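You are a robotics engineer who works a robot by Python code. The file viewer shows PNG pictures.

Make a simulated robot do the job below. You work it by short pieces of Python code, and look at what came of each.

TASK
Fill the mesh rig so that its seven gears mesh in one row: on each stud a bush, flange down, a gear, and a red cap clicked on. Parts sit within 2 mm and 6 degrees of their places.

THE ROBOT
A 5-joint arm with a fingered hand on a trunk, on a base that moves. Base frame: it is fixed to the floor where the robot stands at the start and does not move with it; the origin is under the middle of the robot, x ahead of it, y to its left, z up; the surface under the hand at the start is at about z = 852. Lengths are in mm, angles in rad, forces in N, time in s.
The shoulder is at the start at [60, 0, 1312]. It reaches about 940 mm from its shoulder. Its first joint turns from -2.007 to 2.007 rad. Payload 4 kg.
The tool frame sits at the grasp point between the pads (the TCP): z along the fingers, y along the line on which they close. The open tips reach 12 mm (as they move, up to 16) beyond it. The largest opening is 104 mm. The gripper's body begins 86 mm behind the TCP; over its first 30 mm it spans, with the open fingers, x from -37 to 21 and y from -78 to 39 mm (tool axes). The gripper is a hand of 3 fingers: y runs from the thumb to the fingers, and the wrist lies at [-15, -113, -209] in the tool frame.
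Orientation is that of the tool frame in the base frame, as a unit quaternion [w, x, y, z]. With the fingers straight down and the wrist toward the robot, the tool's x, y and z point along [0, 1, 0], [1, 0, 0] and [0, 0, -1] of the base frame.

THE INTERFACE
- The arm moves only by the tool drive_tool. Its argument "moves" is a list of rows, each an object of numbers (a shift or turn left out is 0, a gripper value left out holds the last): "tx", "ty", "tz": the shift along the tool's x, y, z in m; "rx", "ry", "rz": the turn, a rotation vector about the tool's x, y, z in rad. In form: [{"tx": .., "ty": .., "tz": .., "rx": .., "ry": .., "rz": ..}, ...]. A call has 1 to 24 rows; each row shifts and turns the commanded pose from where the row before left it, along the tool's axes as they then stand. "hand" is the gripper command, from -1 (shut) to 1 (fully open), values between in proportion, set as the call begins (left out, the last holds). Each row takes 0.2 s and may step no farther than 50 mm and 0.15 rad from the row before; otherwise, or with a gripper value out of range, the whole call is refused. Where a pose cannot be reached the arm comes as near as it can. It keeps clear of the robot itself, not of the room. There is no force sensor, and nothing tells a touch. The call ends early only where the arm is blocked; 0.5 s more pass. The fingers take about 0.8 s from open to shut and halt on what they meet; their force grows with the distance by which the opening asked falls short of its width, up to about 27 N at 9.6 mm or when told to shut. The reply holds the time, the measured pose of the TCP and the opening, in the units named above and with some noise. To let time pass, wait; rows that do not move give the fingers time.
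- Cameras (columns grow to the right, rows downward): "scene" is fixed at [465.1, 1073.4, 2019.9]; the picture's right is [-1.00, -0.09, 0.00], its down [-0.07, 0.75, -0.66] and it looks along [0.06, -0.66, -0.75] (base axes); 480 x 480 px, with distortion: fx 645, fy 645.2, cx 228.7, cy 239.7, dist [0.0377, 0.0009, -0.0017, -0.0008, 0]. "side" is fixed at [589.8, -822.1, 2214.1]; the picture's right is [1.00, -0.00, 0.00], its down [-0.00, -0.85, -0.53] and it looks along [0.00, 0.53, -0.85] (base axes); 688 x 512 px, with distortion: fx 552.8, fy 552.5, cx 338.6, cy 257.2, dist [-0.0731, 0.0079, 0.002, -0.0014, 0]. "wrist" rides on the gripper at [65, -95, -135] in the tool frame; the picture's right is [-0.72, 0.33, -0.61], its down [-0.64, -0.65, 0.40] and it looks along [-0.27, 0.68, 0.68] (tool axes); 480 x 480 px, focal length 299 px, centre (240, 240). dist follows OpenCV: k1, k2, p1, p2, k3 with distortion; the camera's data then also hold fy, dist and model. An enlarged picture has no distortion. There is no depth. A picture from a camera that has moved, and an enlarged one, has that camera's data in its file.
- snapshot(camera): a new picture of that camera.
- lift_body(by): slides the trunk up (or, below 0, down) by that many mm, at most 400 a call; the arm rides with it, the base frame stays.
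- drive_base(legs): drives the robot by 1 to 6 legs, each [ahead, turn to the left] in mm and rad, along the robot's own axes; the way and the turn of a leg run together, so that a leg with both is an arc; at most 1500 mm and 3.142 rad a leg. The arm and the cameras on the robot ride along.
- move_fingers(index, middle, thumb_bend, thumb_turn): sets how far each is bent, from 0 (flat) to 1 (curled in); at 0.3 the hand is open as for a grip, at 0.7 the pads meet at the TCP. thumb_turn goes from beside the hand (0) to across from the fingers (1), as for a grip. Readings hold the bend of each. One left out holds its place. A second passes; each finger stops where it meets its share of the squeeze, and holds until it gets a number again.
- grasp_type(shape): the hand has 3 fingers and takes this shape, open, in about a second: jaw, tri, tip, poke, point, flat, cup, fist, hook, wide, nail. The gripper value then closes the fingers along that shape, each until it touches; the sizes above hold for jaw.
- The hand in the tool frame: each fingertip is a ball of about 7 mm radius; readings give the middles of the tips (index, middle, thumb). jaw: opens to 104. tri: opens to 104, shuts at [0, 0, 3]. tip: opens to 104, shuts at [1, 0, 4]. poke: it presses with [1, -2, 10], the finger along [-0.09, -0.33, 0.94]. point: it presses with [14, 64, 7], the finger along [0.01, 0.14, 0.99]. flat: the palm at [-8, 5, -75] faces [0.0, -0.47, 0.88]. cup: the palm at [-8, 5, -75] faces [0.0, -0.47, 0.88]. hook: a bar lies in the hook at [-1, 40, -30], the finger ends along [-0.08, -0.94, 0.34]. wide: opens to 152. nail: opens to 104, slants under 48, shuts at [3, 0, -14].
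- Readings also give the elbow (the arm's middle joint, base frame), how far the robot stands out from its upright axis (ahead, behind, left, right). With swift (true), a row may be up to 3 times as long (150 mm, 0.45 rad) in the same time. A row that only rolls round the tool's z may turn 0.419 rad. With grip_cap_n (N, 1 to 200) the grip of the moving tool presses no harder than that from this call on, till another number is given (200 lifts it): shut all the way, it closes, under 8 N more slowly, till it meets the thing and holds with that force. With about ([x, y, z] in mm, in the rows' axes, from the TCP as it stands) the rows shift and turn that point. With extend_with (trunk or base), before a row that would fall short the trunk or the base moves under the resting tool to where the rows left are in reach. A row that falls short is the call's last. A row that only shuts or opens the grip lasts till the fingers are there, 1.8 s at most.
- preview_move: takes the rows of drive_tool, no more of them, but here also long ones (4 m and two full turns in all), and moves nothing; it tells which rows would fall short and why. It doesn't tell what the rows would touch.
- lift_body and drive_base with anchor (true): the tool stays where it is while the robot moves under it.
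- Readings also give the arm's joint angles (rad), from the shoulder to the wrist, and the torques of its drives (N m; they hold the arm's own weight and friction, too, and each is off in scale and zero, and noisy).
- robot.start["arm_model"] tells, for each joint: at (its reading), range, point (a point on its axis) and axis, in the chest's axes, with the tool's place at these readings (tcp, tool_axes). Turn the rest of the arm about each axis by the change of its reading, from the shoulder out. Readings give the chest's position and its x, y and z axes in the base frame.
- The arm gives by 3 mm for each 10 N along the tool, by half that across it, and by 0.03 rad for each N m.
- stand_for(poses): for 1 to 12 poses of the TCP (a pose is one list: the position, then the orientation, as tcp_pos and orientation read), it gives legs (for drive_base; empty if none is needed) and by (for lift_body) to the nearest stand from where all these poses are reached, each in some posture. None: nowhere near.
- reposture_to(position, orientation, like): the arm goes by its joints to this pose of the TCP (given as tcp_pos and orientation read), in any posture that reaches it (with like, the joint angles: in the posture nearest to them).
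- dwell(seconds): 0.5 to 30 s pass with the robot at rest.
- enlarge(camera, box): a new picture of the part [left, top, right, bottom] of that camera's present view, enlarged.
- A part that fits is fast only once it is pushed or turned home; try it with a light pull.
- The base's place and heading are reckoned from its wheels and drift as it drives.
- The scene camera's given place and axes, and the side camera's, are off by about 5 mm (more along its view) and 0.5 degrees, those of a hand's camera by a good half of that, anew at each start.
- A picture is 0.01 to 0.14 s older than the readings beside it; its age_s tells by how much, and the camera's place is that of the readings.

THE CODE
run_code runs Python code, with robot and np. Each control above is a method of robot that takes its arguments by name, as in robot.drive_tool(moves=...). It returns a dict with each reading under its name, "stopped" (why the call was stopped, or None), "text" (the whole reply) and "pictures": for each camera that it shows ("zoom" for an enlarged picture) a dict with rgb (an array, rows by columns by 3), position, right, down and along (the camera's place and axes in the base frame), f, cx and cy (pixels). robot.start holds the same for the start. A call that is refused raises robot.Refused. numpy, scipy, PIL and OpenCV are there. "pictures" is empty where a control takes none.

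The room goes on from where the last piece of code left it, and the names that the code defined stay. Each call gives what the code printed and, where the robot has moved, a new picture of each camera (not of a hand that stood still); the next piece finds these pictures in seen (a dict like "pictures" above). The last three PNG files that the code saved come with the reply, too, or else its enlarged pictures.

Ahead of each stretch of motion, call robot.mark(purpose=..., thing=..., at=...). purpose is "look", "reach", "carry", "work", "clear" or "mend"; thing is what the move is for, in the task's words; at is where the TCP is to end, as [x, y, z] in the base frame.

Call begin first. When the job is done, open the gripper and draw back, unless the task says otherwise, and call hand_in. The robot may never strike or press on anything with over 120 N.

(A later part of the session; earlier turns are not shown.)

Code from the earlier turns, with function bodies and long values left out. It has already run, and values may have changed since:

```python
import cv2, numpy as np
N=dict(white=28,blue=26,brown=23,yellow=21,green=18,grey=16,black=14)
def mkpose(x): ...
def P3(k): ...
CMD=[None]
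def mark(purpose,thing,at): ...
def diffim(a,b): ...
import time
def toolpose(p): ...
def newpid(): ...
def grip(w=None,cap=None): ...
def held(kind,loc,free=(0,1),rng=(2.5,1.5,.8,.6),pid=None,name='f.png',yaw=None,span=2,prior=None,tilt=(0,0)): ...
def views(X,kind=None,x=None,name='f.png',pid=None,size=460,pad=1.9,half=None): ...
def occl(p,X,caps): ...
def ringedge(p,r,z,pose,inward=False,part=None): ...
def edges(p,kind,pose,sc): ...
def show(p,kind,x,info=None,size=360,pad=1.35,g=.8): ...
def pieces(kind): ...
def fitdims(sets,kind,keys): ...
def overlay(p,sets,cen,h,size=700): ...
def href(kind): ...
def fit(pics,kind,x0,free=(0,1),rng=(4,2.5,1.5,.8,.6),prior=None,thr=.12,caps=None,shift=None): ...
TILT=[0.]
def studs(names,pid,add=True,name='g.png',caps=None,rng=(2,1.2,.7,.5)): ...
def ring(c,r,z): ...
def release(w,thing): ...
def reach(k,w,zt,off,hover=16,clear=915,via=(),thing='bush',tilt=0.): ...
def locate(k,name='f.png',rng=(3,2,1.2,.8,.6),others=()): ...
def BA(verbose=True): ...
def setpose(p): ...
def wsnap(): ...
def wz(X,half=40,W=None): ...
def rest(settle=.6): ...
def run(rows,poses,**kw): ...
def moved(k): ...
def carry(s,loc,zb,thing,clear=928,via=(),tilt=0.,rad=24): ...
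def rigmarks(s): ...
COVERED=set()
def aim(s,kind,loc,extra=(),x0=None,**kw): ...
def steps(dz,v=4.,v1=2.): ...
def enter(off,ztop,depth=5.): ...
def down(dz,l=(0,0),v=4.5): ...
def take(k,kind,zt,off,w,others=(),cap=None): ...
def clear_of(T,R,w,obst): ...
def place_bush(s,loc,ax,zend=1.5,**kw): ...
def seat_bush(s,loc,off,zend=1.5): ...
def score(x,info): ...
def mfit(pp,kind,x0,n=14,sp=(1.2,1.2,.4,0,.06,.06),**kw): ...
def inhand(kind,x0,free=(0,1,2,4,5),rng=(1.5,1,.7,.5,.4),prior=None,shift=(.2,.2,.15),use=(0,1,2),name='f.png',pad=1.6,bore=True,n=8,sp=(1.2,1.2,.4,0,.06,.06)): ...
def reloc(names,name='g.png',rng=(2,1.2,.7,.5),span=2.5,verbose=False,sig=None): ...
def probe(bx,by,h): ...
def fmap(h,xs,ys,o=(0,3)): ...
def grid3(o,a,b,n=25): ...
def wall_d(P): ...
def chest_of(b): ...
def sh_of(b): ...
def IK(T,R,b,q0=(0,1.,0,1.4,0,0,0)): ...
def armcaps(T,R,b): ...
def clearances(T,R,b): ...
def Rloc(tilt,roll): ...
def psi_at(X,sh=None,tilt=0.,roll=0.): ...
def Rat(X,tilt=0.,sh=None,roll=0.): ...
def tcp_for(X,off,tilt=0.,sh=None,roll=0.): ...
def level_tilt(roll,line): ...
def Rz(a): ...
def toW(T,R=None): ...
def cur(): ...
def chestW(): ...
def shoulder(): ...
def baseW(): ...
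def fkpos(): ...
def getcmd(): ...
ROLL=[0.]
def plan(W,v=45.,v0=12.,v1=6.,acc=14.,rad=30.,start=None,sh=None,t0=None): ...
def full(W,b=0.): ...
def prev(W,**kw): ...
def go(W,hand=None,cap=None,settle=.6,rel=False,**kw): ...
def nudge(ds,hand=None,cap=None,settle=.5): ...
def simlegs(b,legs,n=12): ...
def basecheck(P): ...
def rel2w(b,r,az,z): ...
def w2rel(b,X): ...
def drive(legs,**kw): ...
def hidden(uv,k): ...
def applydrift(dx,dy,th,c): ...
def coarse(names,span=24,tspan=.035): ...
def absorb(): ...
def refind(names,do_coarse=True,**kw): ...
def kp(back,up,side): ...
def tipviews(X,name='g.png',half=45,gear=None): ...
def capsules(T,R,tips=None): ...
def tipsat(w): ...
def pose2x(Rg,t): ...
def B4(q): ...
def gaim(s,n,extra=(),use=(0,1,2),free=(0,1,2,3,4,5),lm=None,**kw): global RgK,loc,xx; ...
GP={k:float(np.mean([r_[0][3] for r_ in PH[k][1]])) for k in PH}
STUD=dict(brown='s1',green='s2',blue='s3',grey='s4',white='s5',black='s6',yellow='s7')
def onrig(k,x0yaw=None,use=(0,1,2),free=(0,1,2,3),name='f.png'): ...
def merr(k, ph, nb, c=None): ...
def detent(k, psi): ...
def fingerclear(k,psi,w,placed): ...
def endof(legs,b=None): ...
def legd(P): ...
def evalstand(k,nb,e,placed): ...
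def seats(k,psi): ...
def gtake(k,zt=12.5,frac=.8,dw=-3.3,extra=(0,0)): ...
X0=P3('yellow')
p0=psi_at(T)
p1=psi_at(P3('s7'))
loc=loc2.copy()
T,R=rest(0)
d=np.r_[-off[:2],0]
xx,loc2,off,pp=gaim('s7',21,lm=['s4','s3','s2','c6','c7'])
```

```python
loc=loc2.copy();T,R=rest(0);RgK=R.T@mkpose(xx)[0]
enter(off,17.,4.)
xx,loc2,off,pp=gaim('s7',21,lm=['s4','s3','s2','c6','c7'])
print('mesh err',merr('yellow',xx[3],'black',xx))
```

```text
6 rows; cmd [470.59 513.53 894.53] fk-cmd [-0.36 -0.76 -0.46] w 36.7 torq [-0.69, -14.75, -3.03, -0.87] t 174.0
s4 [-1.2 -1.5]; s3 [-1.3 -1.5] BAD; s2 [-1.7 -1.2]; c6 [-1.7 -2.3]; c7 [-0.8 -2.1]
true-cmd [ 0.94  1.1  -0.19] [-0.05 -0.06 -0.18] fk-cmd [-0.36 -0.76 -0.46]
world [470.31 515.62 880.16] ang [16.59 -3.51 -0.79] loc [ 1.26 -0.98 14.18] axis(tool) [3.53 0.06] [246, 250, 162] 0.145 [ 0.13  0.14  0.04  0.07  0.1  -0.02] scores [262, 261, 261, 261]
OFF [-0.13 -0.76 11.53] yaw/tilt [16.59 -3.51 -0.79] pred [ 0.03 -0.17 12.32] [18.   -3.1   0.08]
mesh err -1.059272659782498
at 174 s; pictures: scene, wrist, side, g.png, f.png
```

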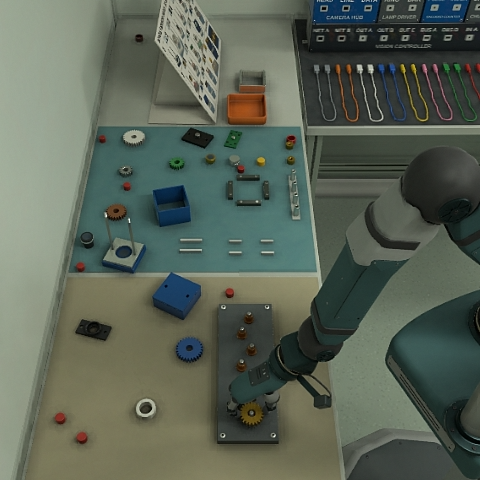

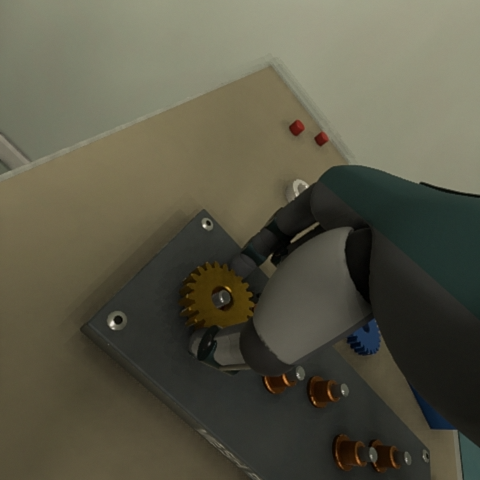

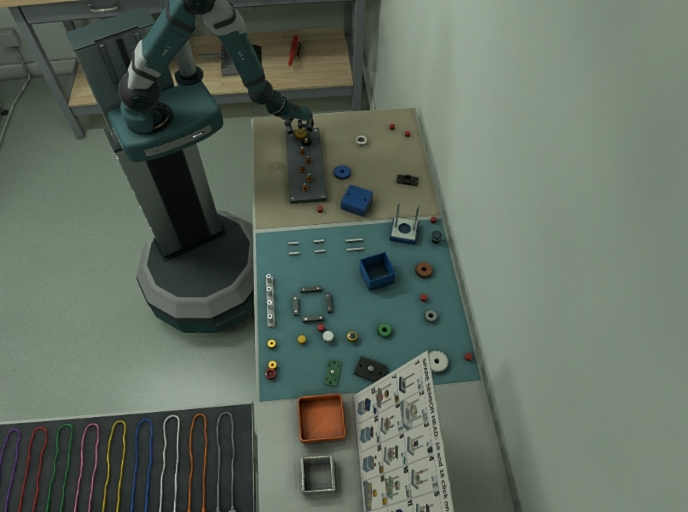

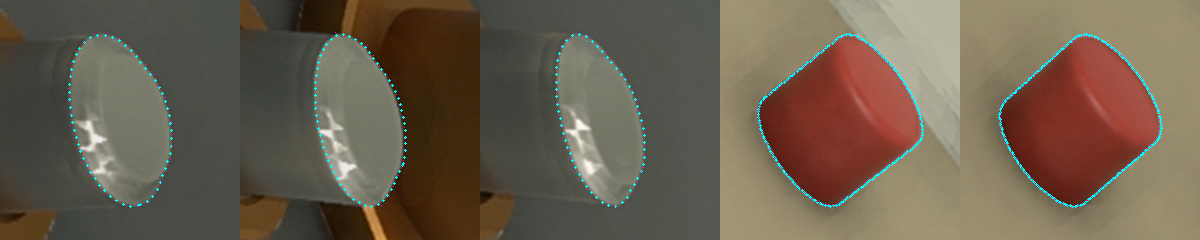

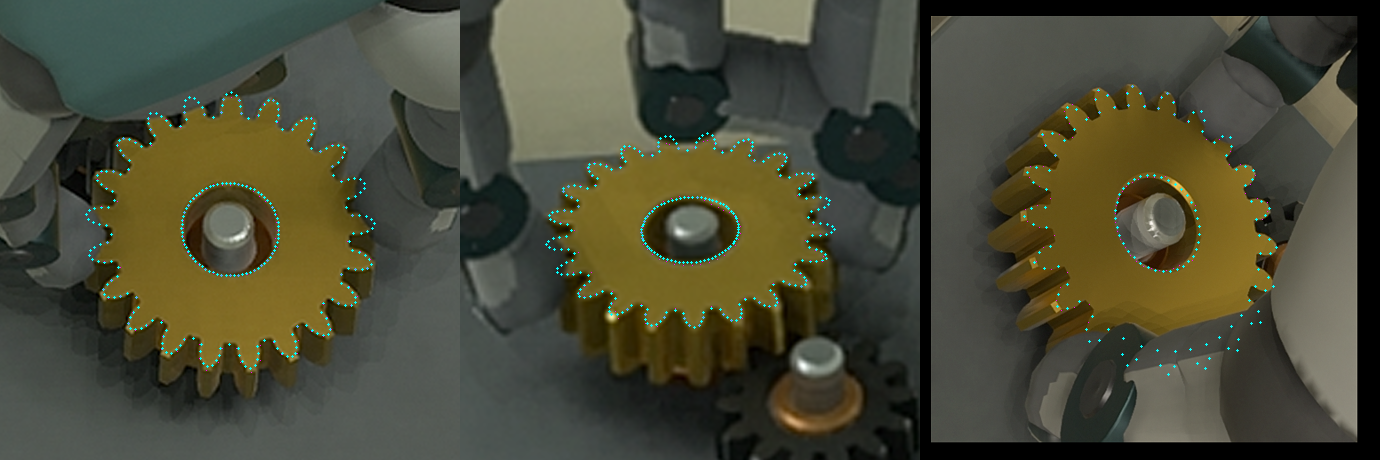

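```python
down(-7.4,(.1,.3))
release(52,'yellow gear')
GP['yellow']=xx[3]
reloc(['s4','s2','c6','c7'])
x=onrig('yellow',free=(0,1,2,3,4,5));GP['yellow']=x[3]
x=onrig('black',use=(1,),free=(0,1,3),name='a.png');print(np.degrees(GP['black']))
print('mesh',merr('yellow',GP['yellow'],'black'))
```

```text
3 rows; cmd [470.69 513.83 887.13] fk-cmd [-0.28 -1.07  0.56] w 37.1 torq [-1.05, -15.56, -2.81, -0.92] t 175.1
grip w 53.4 [0.49, 0.94, 0.48, 1.0] [[-0.1, 32.8, 3.8], [-9.1, -5.2, -48.1], [1.4, -35.3, 2.8]] t 176.3 None
s4 [-2.6 -0.6]; s2 [-3.   0.2]; c6 [-5.5 -2.1] BAD; c7 [-3.9 -2.5]
true-cmd [1.41 1.22 0.57] [-0.08 -0.08 -0.19] fk-cmd [ 0.26 -0.95  0.84]
world [470.57 516.59 872.18] ang [17.15 -0.39 -0.31] loc [ 1.88 -1.16 15.52] axis(tool) [ 0.37 -0.14] [254, 238, 173] 0.17 [ 0.11  0.06 -0.02  0.13  0.07 -0.09] scores [255, 255, 255, 255]
yellow on s7 [0.29 0.24 3.55] [17.15 -0.39 -0.31]
world [490.31 486.97 872.63] ang [55.93  0.    0.  ] loc [-31.4   11.48  15.13] axis(tool) [-0.08  0.08] [193] 0.242 [ 0. -0.] scores [57, 57, 57, 57]
black on s6 [-0.36 -0.84  4.  ] [55.93  0.    0.  ]
55.40288268000922
mesh -0.30931783511020855
at 176 s; pictures: scene, wrist, side, g.png, f.png, a.png
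```

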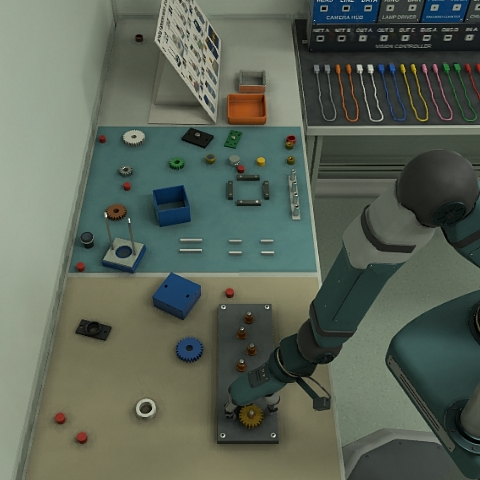

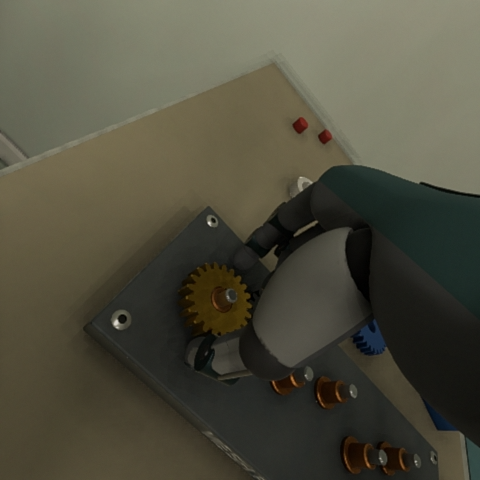

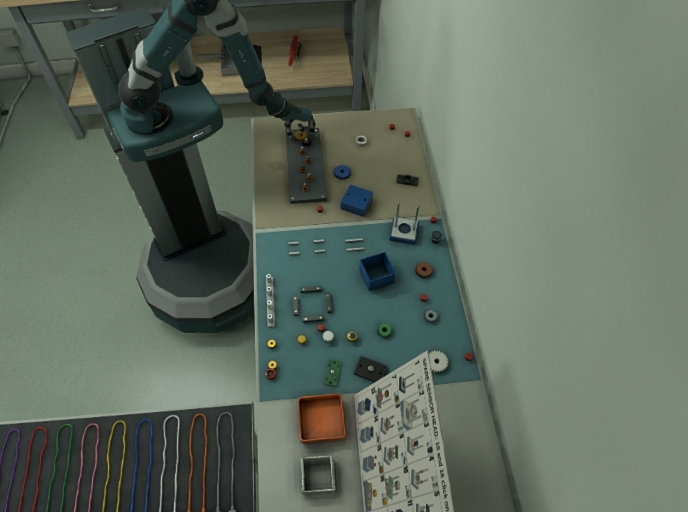

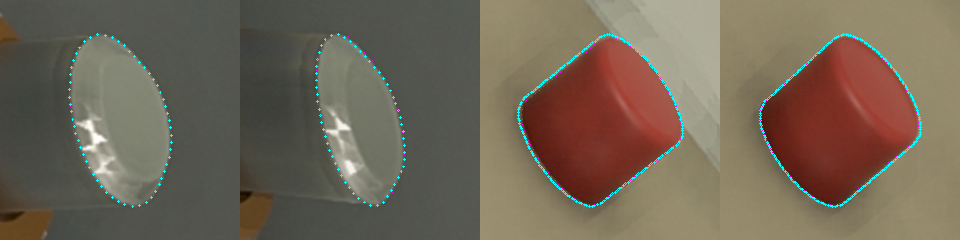

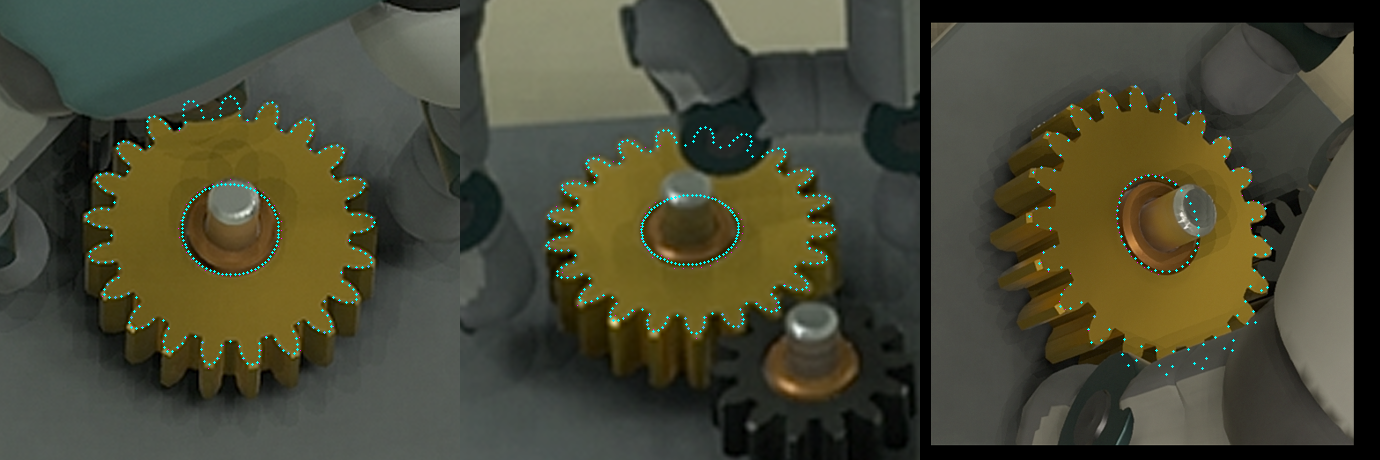

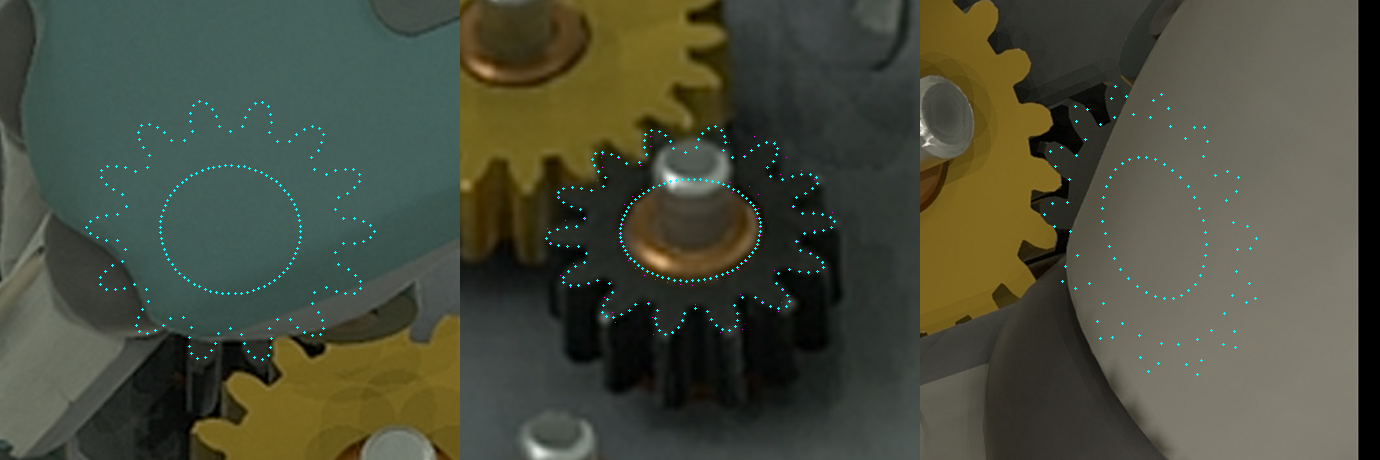

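```python
COVERED|={'s6','s7'}
GP['black']=np.radians(55.6)
b=baseW()
for t in (300,320,340,360,380):
    e,P=endof([[t,0]]);sh=sh_of(e);G=P3('white')+[0,0,11.6];R=Rat(G,.02,sh,0)
    print(t,e[:2].round(),'r',round(np.hypot(*(G-sh)[:2])),'psi',round(np.degrees(psi_at(G,sh)),1),'turn',round(np.degrees(seats('white',psi_at(G,sh))[1]),1),basecheck(P),clearances(G,R,e),clearances(G+[0,0,40],R,e))
for k,pl in [('white',['black','yellow']),('grey',['black','yellow','white']),('blue',['grey','white']),('green',['blue','grey']),('brown',['green','blue'])]:
    print(k,[(a,round(fingerclear(k,np.radians(a),2*N[k]+9,pl))) for a in range(-30,61,10)])
```

```text
300 [154. 192.] r 788 psi -33.4 turn 4.4 [ 58.  65. 583.] card neck 75  wall pip 91  q [-0.46  1.37  0.69  0.42  0.  ] err 0.0 card neck 67  wall pip 91  q [-0.46  1.28  0.75  0.45  0.  ] err 0.0
320 [164. 175.] r 771 psi -32.7 turn 5.0 [ 58.  57. 565.] card neck 74  wall pip 91  q [-0.47  1.28  0.87  0.32  0.  ] err 0.0 card neck 66  wall pip 91  q [-0.47  1.2   0.91  0.36  0.  ] err 0.0
340 [174. 158.] r 753 psi -32.0 turn 5.7 [ 58.  48. 547.] card neck 73  wall pip 91  q [-0.49  1.21  1.01  0.25  0.  ] err 0.0 card neck 65  wall pip 91  q [-0.49  1.13  1.05  0.3   0.  ] err 0.0
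360 [184. 140.] r 736 psi -31.3 turn -6.4 [ 58.  40. 528.] card neck 72  wall pip 91  q [-0.5   1.16  1.13  0.19  0.  ] err 0.0 card neck 64  wall pip 91  q [-0.5   1.08  1.16  0.24  0.  ] err 0.0
380 [194. 123.] r 718 psi -30.5 turn -5.7 [ 58.  32. 510.] card neck 71  wall pip 90  q [-0.51  1.11  1.23  0.13  0.  ] err 0.0 card neck 63  wall pip 90  q [-0.51  1.03  1.27  0.18  0.  ] err 0.0
white [(-30, 9), (-20, 16), (-10, 23), (0, 25), (10, 19), (20, 13), (30, 6), (40, 0), (50, -7), (60, -14)]
grey [(-30, -12), (-20, -8), (-10, -3), (0, 2), (10, 7), (20, 11), (30, 9), (40, 5), (50, 1), (60, -1)]
blue [(-30, 6), (-20, 13), (-10, 19), (0, 19), (10, 13), (20, 6), (30, 0), (40, -7), (50, -13), (60, -19)]
green [(-30, -13), (-20, -8), (-10, -3), (0, 2), (10, 7), (20, 12), (30, 13), (40, 7), (50, 2), (60, -2)]
brown [(-30, 19), (-20, 24), (-10, 24), (0, 19), (10, 14), (20, 8), (30, 2), (40, -4), (50, -10), (60, -16)]
at 176 s; pictures: none, as the robot has not moved
```

```python
T,R=rest(0)
mark('clear','yellow gear',T+[0,0,42])
go([T+[0,0,42]],v0=8,v1=12,settle=0.)
mark('reach','white gear',P3('white')+[0,0,11.6])
drive([[325,0]])
LINE=np.array([0,67,1.4])
def pinchdir(R): return np.arctan2(R[1,1],R[0,1])
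def gpose(k,sh=None,lim=.2):
    # roll and tilt that put both fingertips, level, into tooth gaps
    best=None
    for ro in np.linspace(-lim,lim,81):
        tl=level_tilt(ro,LINE);R=Rat(P3(k),tl,sh,ro);m,rot=seats(k,pinchdir(R))
        c=max(abs(rot)-np.radians(.7),0)*10+abs(ro)
        if best is None or c<best[0]: best=(c,tl,ro,rot,m)
    return best[1:]
tl,ro,rot,m=gpose('white');print(np.degrees([tl,ro,rot]),m)
T=CMD[0][0];H=P3('white')+[0,0,11.6+25]
W=[np.r_[668,70,935,0,0],np.r_[775,-150,930,tl*.6,ro*.6],np.r_[H+[-6,6,16],tl,ro],np.r_[H,tl,ro]]
prev(W);print(T)
```

```text
3 rows; cmd [472.09 515.04 929.7 ] read-cmd [0.15 0.34 0.2 ] fk-cmd [-0.12 -1.27  0.46] w 53.4 t 177.4
stopped None t 180.0 base [ 177.52  159.09   -1.04 1174.  ] wanted [166.64 170.79  -1.04] odo [182.1, 163.4, -1.023] cmd [647.1  224.68 930.17] cmd-rode [ 1.32 -1.47 -0.44] fk-cmd [-1.89  0.08 -0.02]
[1.34 5.73 0.62] [-0. -0.]
16 rows: every row is in reach
[647.1  224.68 930.17]
at 180 s; pictures: scene, wrist, side
```

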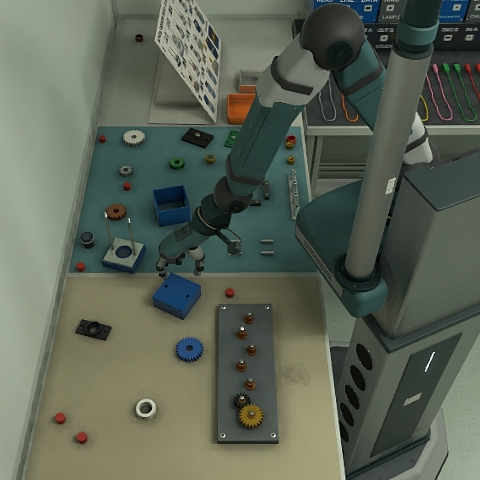

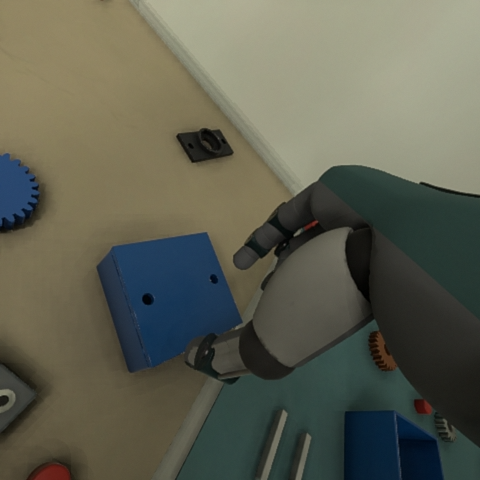

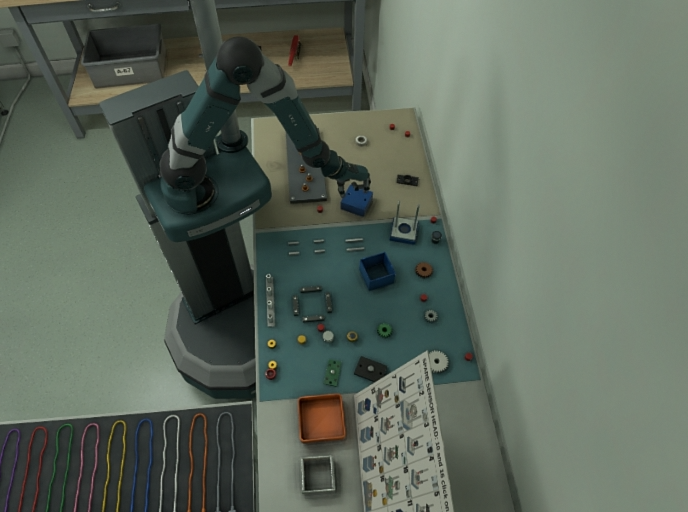

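```python
W[0]=np.r_[660,70,935,0,0]
go(W,hand=74)
refind(['white','grey','c2','c1','green','brown'])
T,R=rest(0);print(T-P3('white'),np.degrees(seats('white',pinchdir(R))[1]))
tipviews(P3('white')+[0,0,18],half=55)
```

```text
16 rows; cmd [ 850.82 -280.56  888.96] read-cmd [-0.97  0.59  0.44] fk-cmd [-1.28  0.72  2.16] w 77.8 t 183.6
coarse [ 1.17 -5.    4.    0.01] 2
white [ 0.3 -0.5]; c1 [0. 0.]
true-cmd [-0.27  0.39 -0.11] [-0.1   0.14  0.22] fk-cmd [-1.29  0.71  2.16]
drift [-9.99 -6.41] -0.2 base [ 169.78  158.86   -1.03 1174.  ]
white [-0.  -0.1]; c1 [-0.2  0.1]
true-cmd [0.02 0.09 0.06] [-0.02  0.03  0.03] fk-cmd [-1.28  0.72  2.16]
[-5.26  4.51 36.67] 0.9423696021705716
at 184 s; pictures: scene, wrist, side, g.png
```

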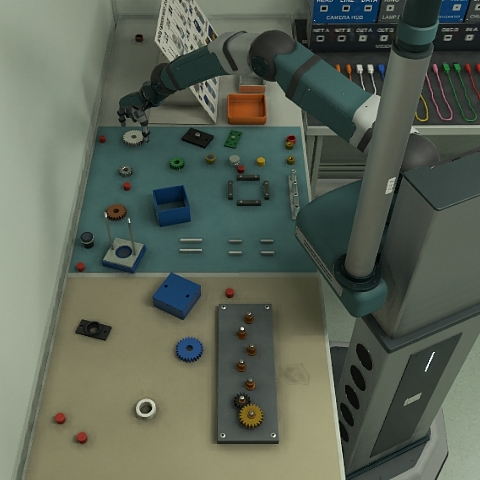

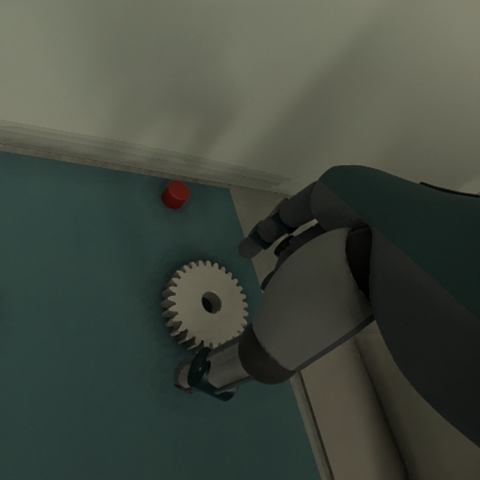

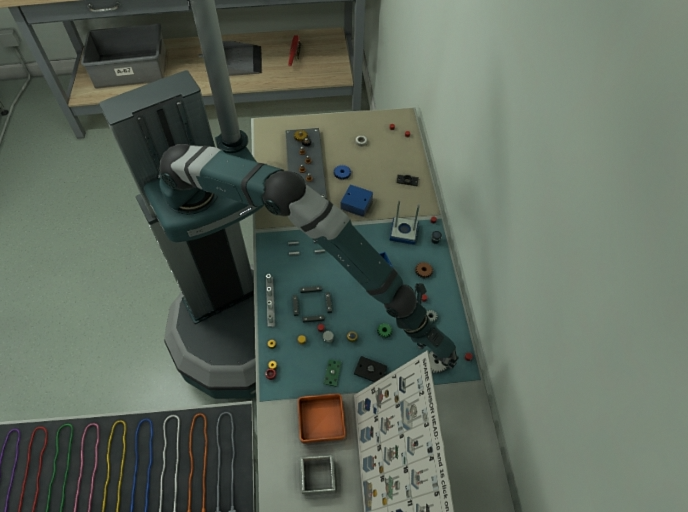

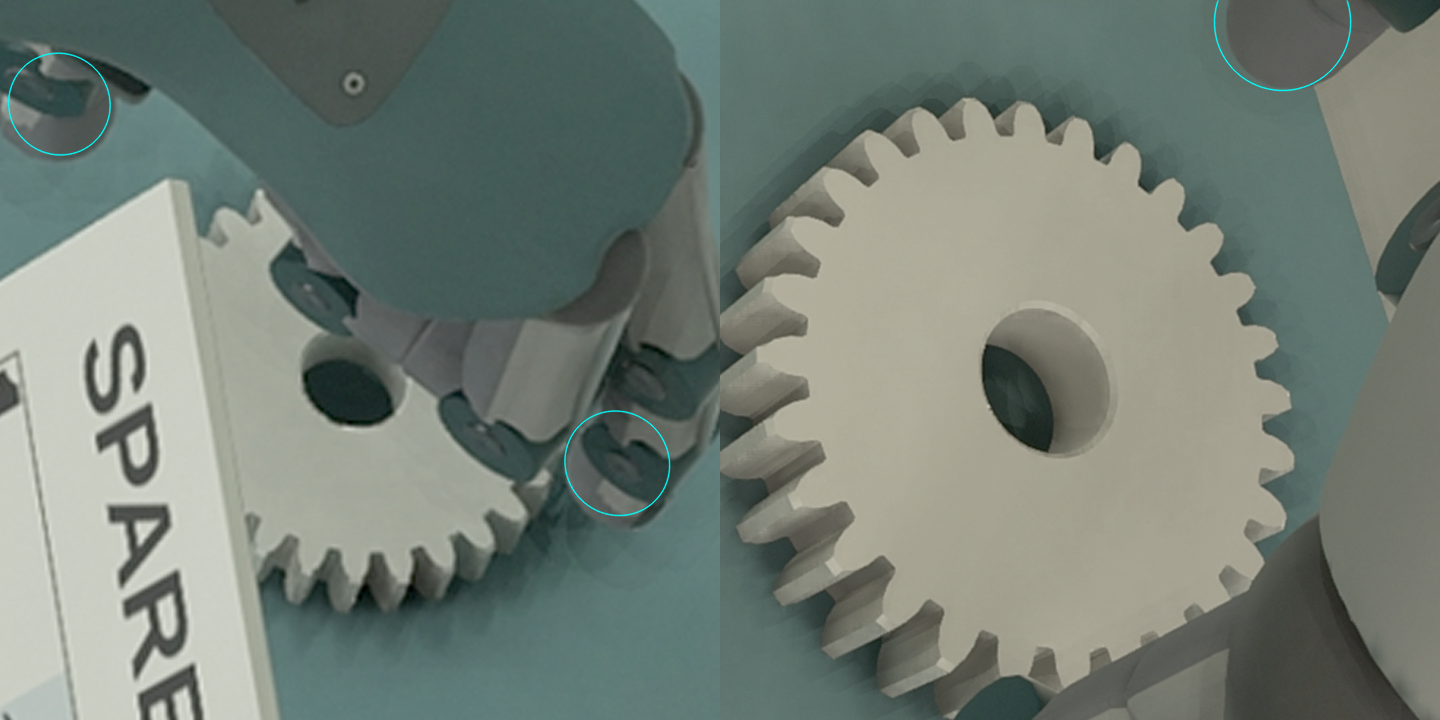

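```python
MID=np.array([-.2,-.8,3.9])
def gdown(k,zc=7.5,frac=.8):
    T,R=rest(0);m,rot=seats(k,pinchdir(R))
    G=P3(k)+np.r_[frac*m,zc]-R@MID;d=G-T;print('seat offset',m,'turn',np.degrees(rot),'move',d)
    l=np.r_[d[:2],0];dz=d[2]
    nudge([.45*l+[0,0,.14*dz],.45*l+[0,0,.24*dz],.1*l+[0,0,.28*dz],[0,0,.22*dz],[0,0,.12*dz]])
    return G
G=gdown('white')
reloc(['white','c1','grey','c2'])
T,R=rest(0);print(T-G,fkpos()-G)
tipviews(P3('white')+[0,0,10],half=52)
```

```text
seat offset [-0. -0.] turn 0.9423696021705716 move [  5.8   -4.97 -25.25]
5 rows; cmd [ 851.35 -281.13  863.72] fk-cmd [-2.45  0.2   1.67] w 77.9 torq [-0.37, -23.47, -6.54, -0.62] t 184.9
white [0.1 0.7]; c1 [-0.2  0.7]
true-cmd [-0.19 -0.35  0.33] [-0.03 -0.03  0.03] fk-cmd [-2.45  0.2   1.67]
[-0.21 -0.44  0.27] [-2.47  0.11  1.61]
at 185 s; pictures: scene, wrist, side, g.png
```

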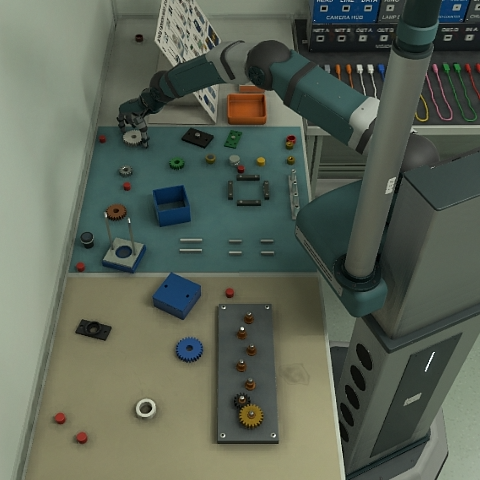

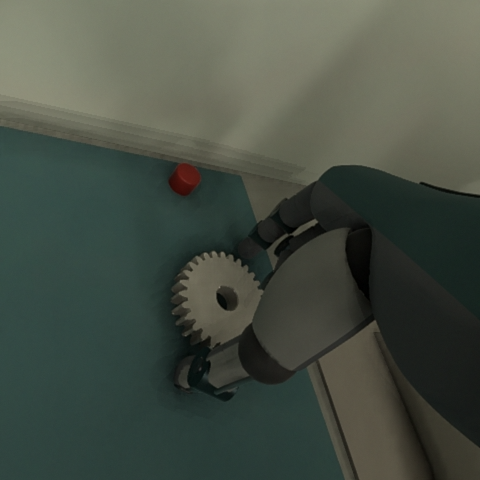

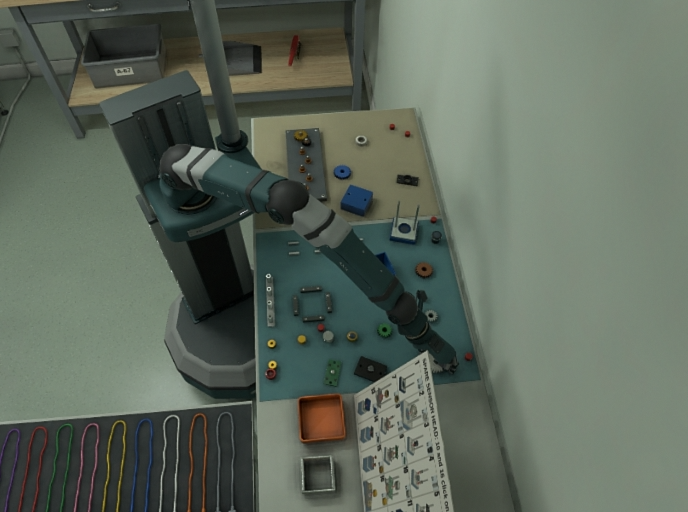

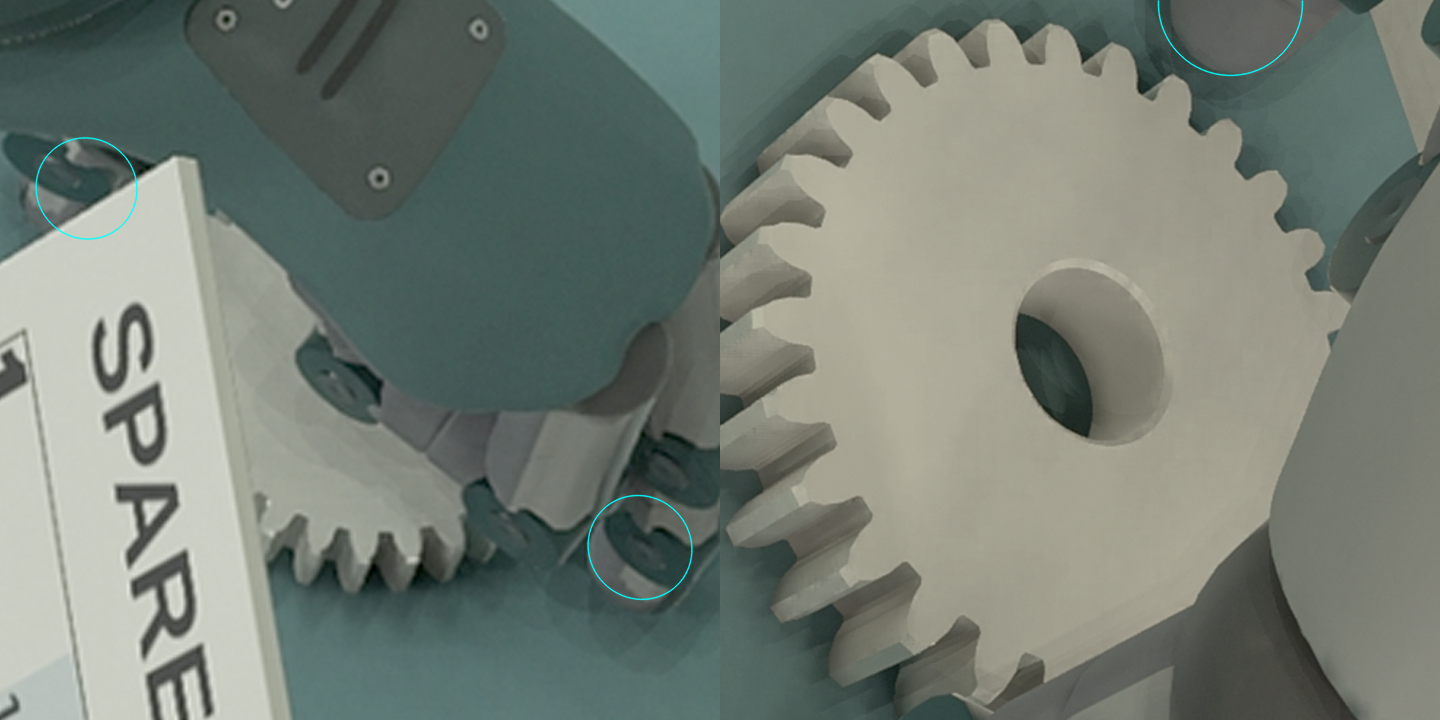

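```python
def ggrip(k,lm,use=(0,1,2),dw=-4.):
    global xx,loc,RgK,X0
    X0=P3(k);moved(k)
    grip(2*N[k]+dw);time.sleep(.3)
    reloc(lm)
    xx,loc,ax,pp=inhand(N[k],np.r_[X0,GP[k],0,0],free=(0,1,2,3,4,5),use=use,sp=(1,1,.4,.04,.02,.02))
    T,R=rest(0);RgK=R.T@mkpose(xx)[0];print('moved by',xx[:3]-X0,np.degrees(xx[3]-GP[k]),np.degrees(xx[4:]))
def placepose(k,e,zb=4.):
    sh=sh_of(e);T=tcp_for(P3(STUD[k])+[0,0,zb],loc,TILT[0],sh,ROLL[0]);R=Rat(T,TILT[0],sh,ROLL[0])
    return T,R,pose2x(R@RgK,T+R@loc)
def options(k,nb,placed,legsl):
    for legs in legsl:
        e,P=endof(legs) if legs else (baseW(),np.array([baseW()[:3]]));T,R,x=placepose(k,e);r_,az=w2rel(e,T)
        print(legs,e[:2].round(),'h',round(np.degrees(e[2])),'r',round(r_),'az',round(np.degrees(az)),'pinch',round(np.degrees(pinchdir(R)),1),'err',round(merr(k,x[3],nb),2),'clr',round(fingerclear(k,pinchdir(R),2*N[k]+9,placed),1),'leg',round(legd(P)))
ggrip('white',['c1'],use=(0,2))
options('white','black',['black','yellow'],[[[-t,0]] for t in range(130,331,15)])
```

```text
grip w 50.7 [0.5, 0.97, 0.52, 1.0] [[1.1, 33.0, 4.0], [-9.2, -4.0, -52.9], [-0.1, -34.3, 3.9]] t 186.0 None
c1 [-0.2  0.7]
true-cmd [-0.06 -0.42  0.24] [-0.04 -0.03  0.03] fk-cmd [-2.45  0.13  1.6 ]
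world [ 851.55 -280.68  852.78] ang [-4.01 -0.22  0.03] loc [ 0.17 -0.56 11.2 ] axis(tool) [3.72 1.12] [241, 205] 0.145 [ 0.09  0.15  0.06 -0.08] scores [182, 182, 182, 182]
moved by [ 0.66 -0.14  0.43] 1.5823487568224774 [-0.22  0.03]
[[-130, 0]] [103. 270.] h -59 r 413 az 93 pinch 26.4 err -0.42 clr 8.7 leg 394
[[-145, 0]] [ 95. 283.] h -59 r 413 az 90 pinch 24.3 err -1.44 clr 10.0 leg 389
[[-160, 0]] [ 87. 296.] h -59 r 413 az 88 pinch 22.2 err -2.46 clr 11.4 leg 384
[[-175, 0]] [ 80. 309.] h -59 r 414 az 86 pinch 20.2 err 2.81 clr 12.7 leg 379
[[-190, 0]] [ 72. 322.] h -59 r 415 az 84 pinch 18.1 err 1.81 clr 14.0 leg 376
[[-205, 0]] [ 64. 335.] h -59 r 416 az 82 pinch 16.0 err 0.81 clr 15.3 leg 372
[[-220, 0]] [ 57. 347.] h -59 r 419 az 80 pinch 14.0 err -0.18 clr 16.6 leg 370
[[-235, 0]] [ 49. 360.] h -59 r 422 az 78 pinch 12.0 err -1.16 clr 17.8 leg 368
[[-250, 0]] [ 41. 373.] h -59 r 425 az 76 pinch 10.1 err -2.11 clr 19.1 leg 366
[[-265, 0]] [ 33. 386.] h -59 r 429 az 74 pinch 8.1 err -3.06 clr 20.2 leg 365
[[-280, 0]] [ 26. 399.] h -59 r 433 az 72 pinch 6.3 err 2.31 clr 21.4 leg 365
[[-295, 0]] [ 18. 412.] h -59 r 438 az 70 pinch 4.4 err 1.4 clr 22.5 leg 365
[[-310, 0]] [ 10. 425.] h -59 r 443 az 69 pinch 2.6 err 0.52 clr 23.5 leg 365
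[[-325, 0]] [  3. 438.] h -59 r 449 az 67 pinch 0.9 err -0.33 clr 24.6 leg 365
at 186 s; pictures: scene, wrist, side, g.png, f.png
```

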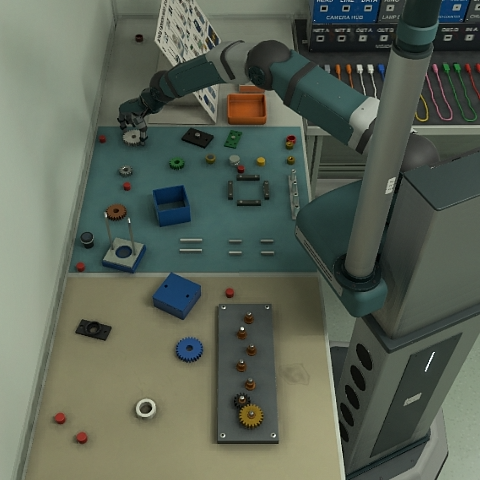

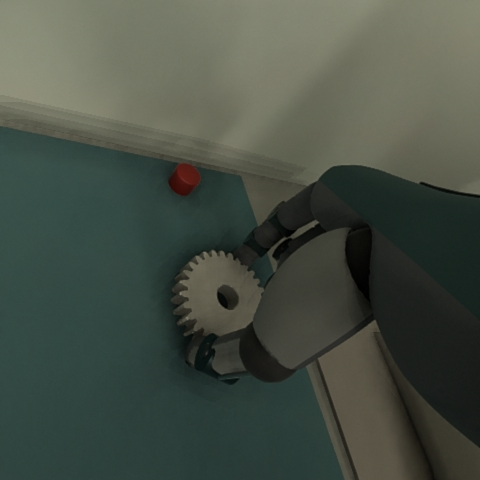

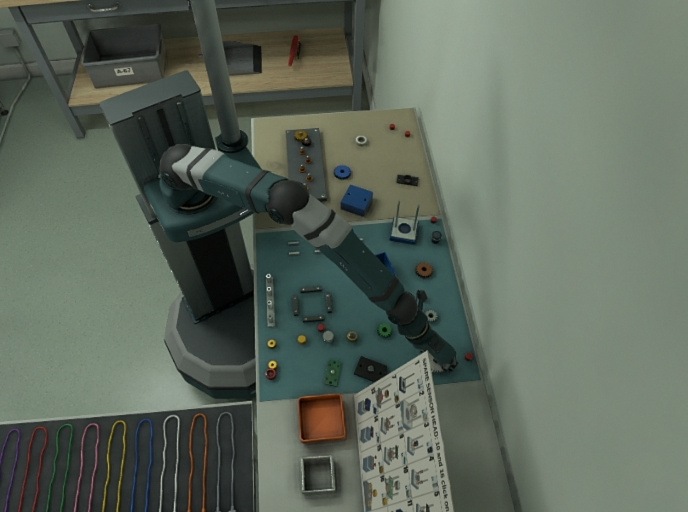

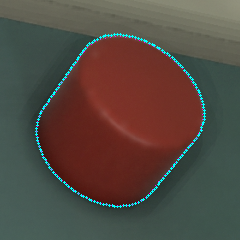

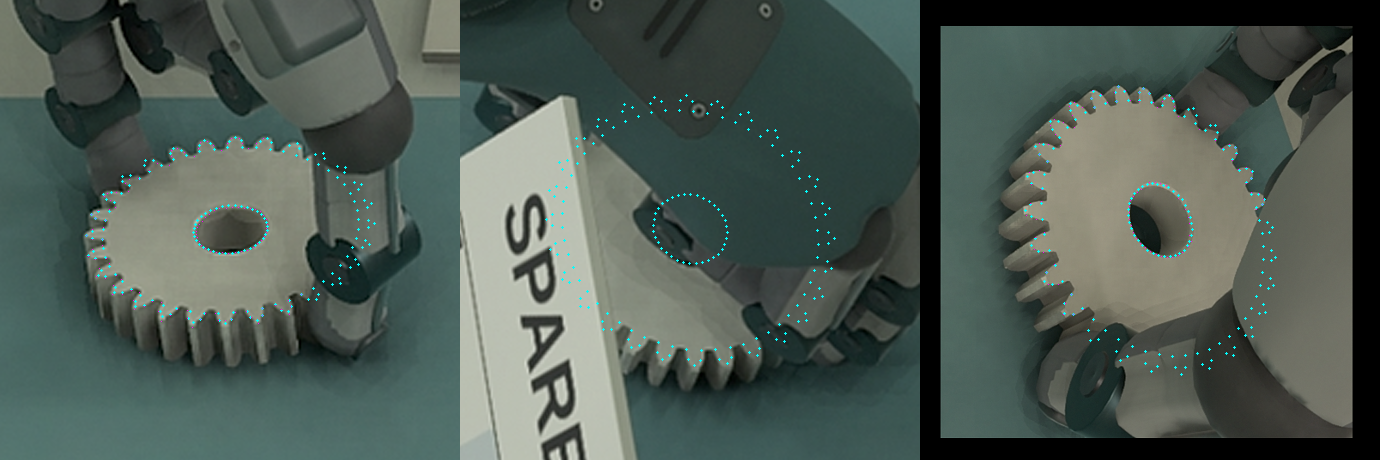

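```python
grip(48.8);time.sleep(.2)
reloc(['c1'])
xx,loc,ax,pp=inhand(28,xx,free=(0,1,2,3,4,5),use=(0,2),sp=(1,1,.4,.03,.02,.02))
T,R=rest(0);RgK=R.T@mkpose(xx)[0]
options('white','black',['black','yellow'],[[[-t,0]] for t in (110,120,130,140)])
def prehover(k,legs,zb=40.):
    e,P=endof(legs);Tg,Rg,x=placepose(k,e,zb);return rel2w(baseW(),*w2rel(e,Tg),Tg[2]),Tg
Hp,Tg=prehover('white',[[-124,0]])
W=[T+[0,0,40],np.r_[775,-160,936],np.r_[655,40,938],np.r_[Hp[:2]+[20,-60],928],Hp]
prev(W);print(Hp)
mark('carry','white gear',Tg)
go(W,v0=8,rad=60)
T,R=rest(0)
refind(['s4','s3','s2','s1','blue','c5'])
xx,loc2,ax,pp=inhand(28,pose2x(rest(0)[1]@RgK,rest(0)[0]+rest(0)[1]@loc),free=(0,1,2,3,4,5),sp=(1,1,.4,.03,.02,.02))
```

```text
grip w 52.7 [0.5, 1.0, 0.5, 1.0] [[1.1, 33.0, 4.0], [-8.6, -2.9, -57.5], [-0.3, -35.0, 2.3]] t 186.7 None
c1 [-0.3  0.7]
true-cmd [-0.01 -0.39  0.26] [-0.04 -0.02  0.02] fk-cmd [-2.42  0.05  1.6 ]
world [ 851.38 -280.15  852.77] ang [-4.55 -0.05  0.21] loc [ 0.43 -1.04 11.24] axis(tool) [3.69 1.37] [239, 197] 0.143 [ 0.13  0.15  0.06 -0.1 ] scores [180, 180, 180, 180]
[[-110, 0]] [113. 253.] h -59 r 415 az 95 pinch 29.1 err 0.65 clr 6.9 leg 402
[[-120, 0]] [108. 262.] h -59 r 414 az 94 pinch 27.7 err -0.03 clr 7.8 leg 398
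[[-130, 0]] [103. 270.] h -59 r 414 az 93 pinch 26.4 err -0.71 clr 8.7 leg 394
[[-140, 0]] [ 98. 279.] h -59 r 413 az 91 pinch 25.0 err -1.38 clr 9.6 leg 390
19 rows: every row is in reach
[542.32 340.98 919.84]
20 rows; cmd [542.32 340.98 919.84] read-cmd [-0.12 -2.2   0.16] fk-cmd [-1.19 -0.56  1.39] w 52.1 t 191.4
coarse [ 2.69  5.    1.   -0.01] 5
s4 [ 0.4 -0.2]; s3 [0.3 0.1]; s2 [-0.   0.1]; s1 [-0.2  0.5]; blue [-2.1 -3.2] BAD
true-cmd [-0.34  0.23  0.8 ] [ 0.12 -0.12 -0.28] fk-cmd [-1.2  -0.54  1.39]
drift [-7.09 -2.38] -0.49 base [ 173.52  162.08   -1.04 1174.  ]
s4 [-0.2 -0.2]; s3 [-0.2 -0. ]; s2 [-0.3  0.1]; s1 [-0.3  0.4]; blue [-1.7  1.2] BAD
true-cmd [ 0.02 -0.05  0.7 ] [-0.   -0.04 -0.03] fk-cmd [-1.2  -0.55  1.39]
world [546.56 342.8  908.35] ang [59.97  0.28 -0.76] loc [ 0.03 -0.35 12.21] axis(tool) [3.61 0.39] [228, 160, 208] 0.132 [ 0.03  0.03  0.07 -0.    0.01  0.  ] scores [261, 261, 261, 261]
at 191 s; pictures: scene, wrist, side, g.png, f.png
```

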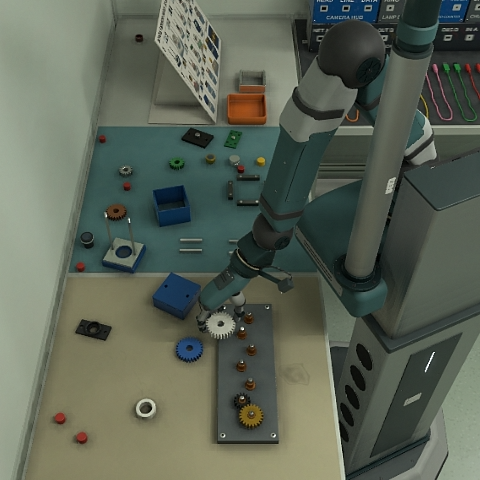

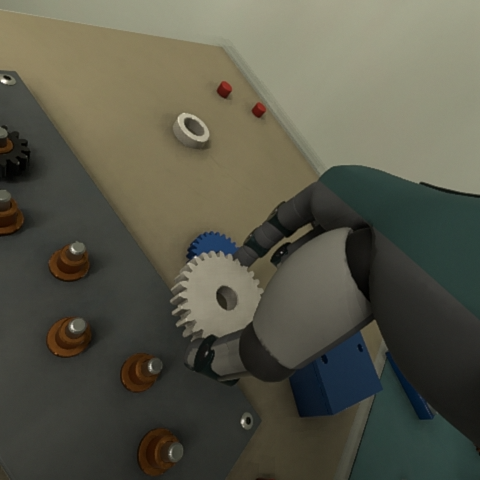

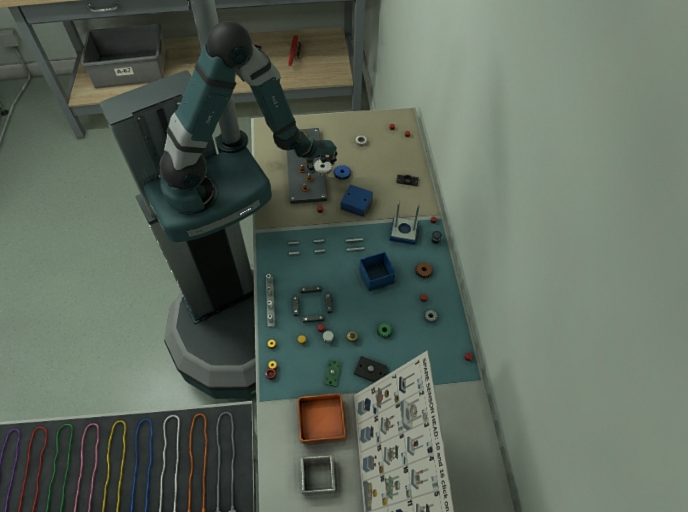

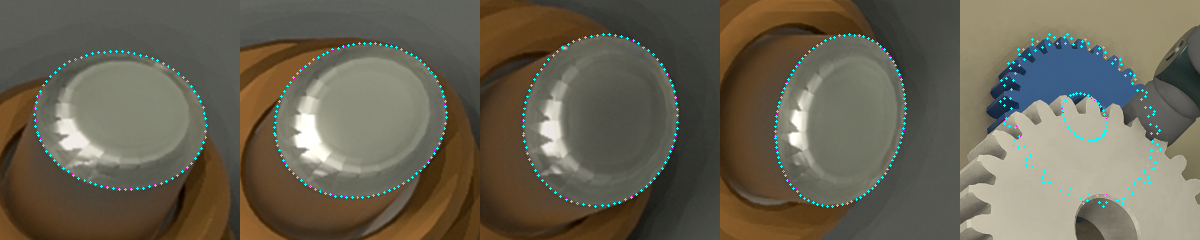

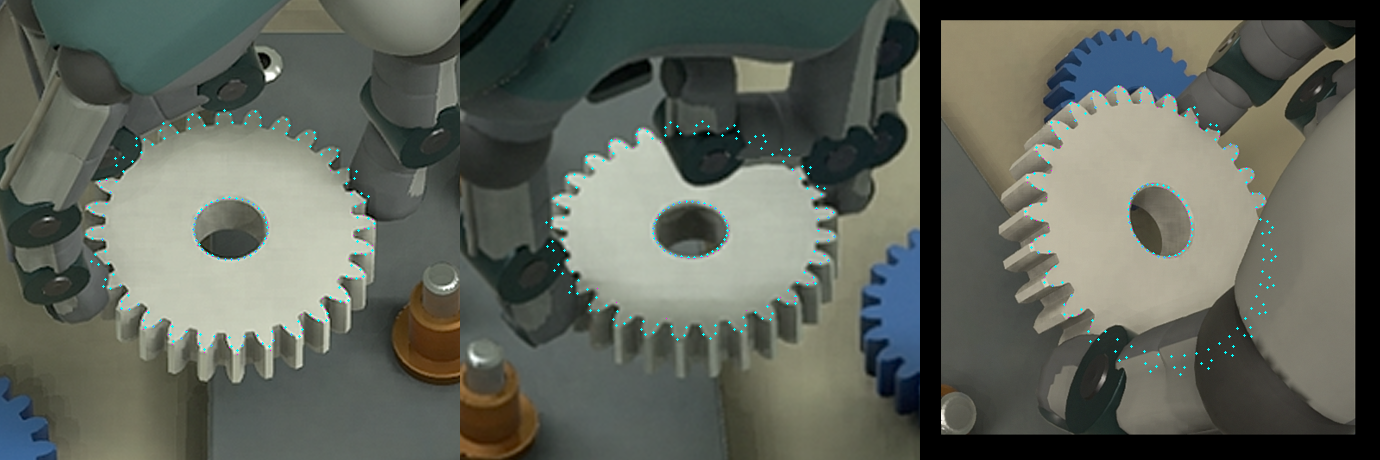

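```python
loc=loc2.copy();T,R=rest(0);RgK=R.T@mkpose(xx)[0]
x=onrig('black',use=(0,2));print(np.degrees(GP['black']));GP['black']=x[3];xk=x.copy()
options('white','black',['black','yellow'],[[[-t,0]] for t in (110,115,120,125,130)])
```

```text
world [490.27 487.8  872.15] ang [55.34  0.    0.  ] loc [152.26  14.35  58.14] axis(tool) [3.51 1.2 ] [202, 91] 0.178 [ 0.16  0.07  0.08 -0.01] scores [112, 112, 112, 112]
black on s6 [-0.4  -0.08  3.53] [55.34  0.    0.  ]
55.6
[[-110, 0]] [117. 257.] h -59 r 409 az 96 pinch 29.1 err 0.94 clr 6.9 leg 397
[[-115, 0]] [115. 261.] h -59 r 409 az 95 pinch 28.4 err 0.6 clr 7.3 leg 395
[[-120, 0]] [112. 265.] h -59 r 408 az 94 pinch 27.7 err 0.26 clr 7.8 leg 393
[[-125, 0]] [110. 270.] h -59 r 408 az 94 pinch 27.0 err -0.09 clr 8.3 leg 391
[[-130, 0]] [107. 274.] h -59 r 408 az 93 pinch 26.3 err -0.43 clr 8.7 leg 389
at 191 s; pictures: f.png
```

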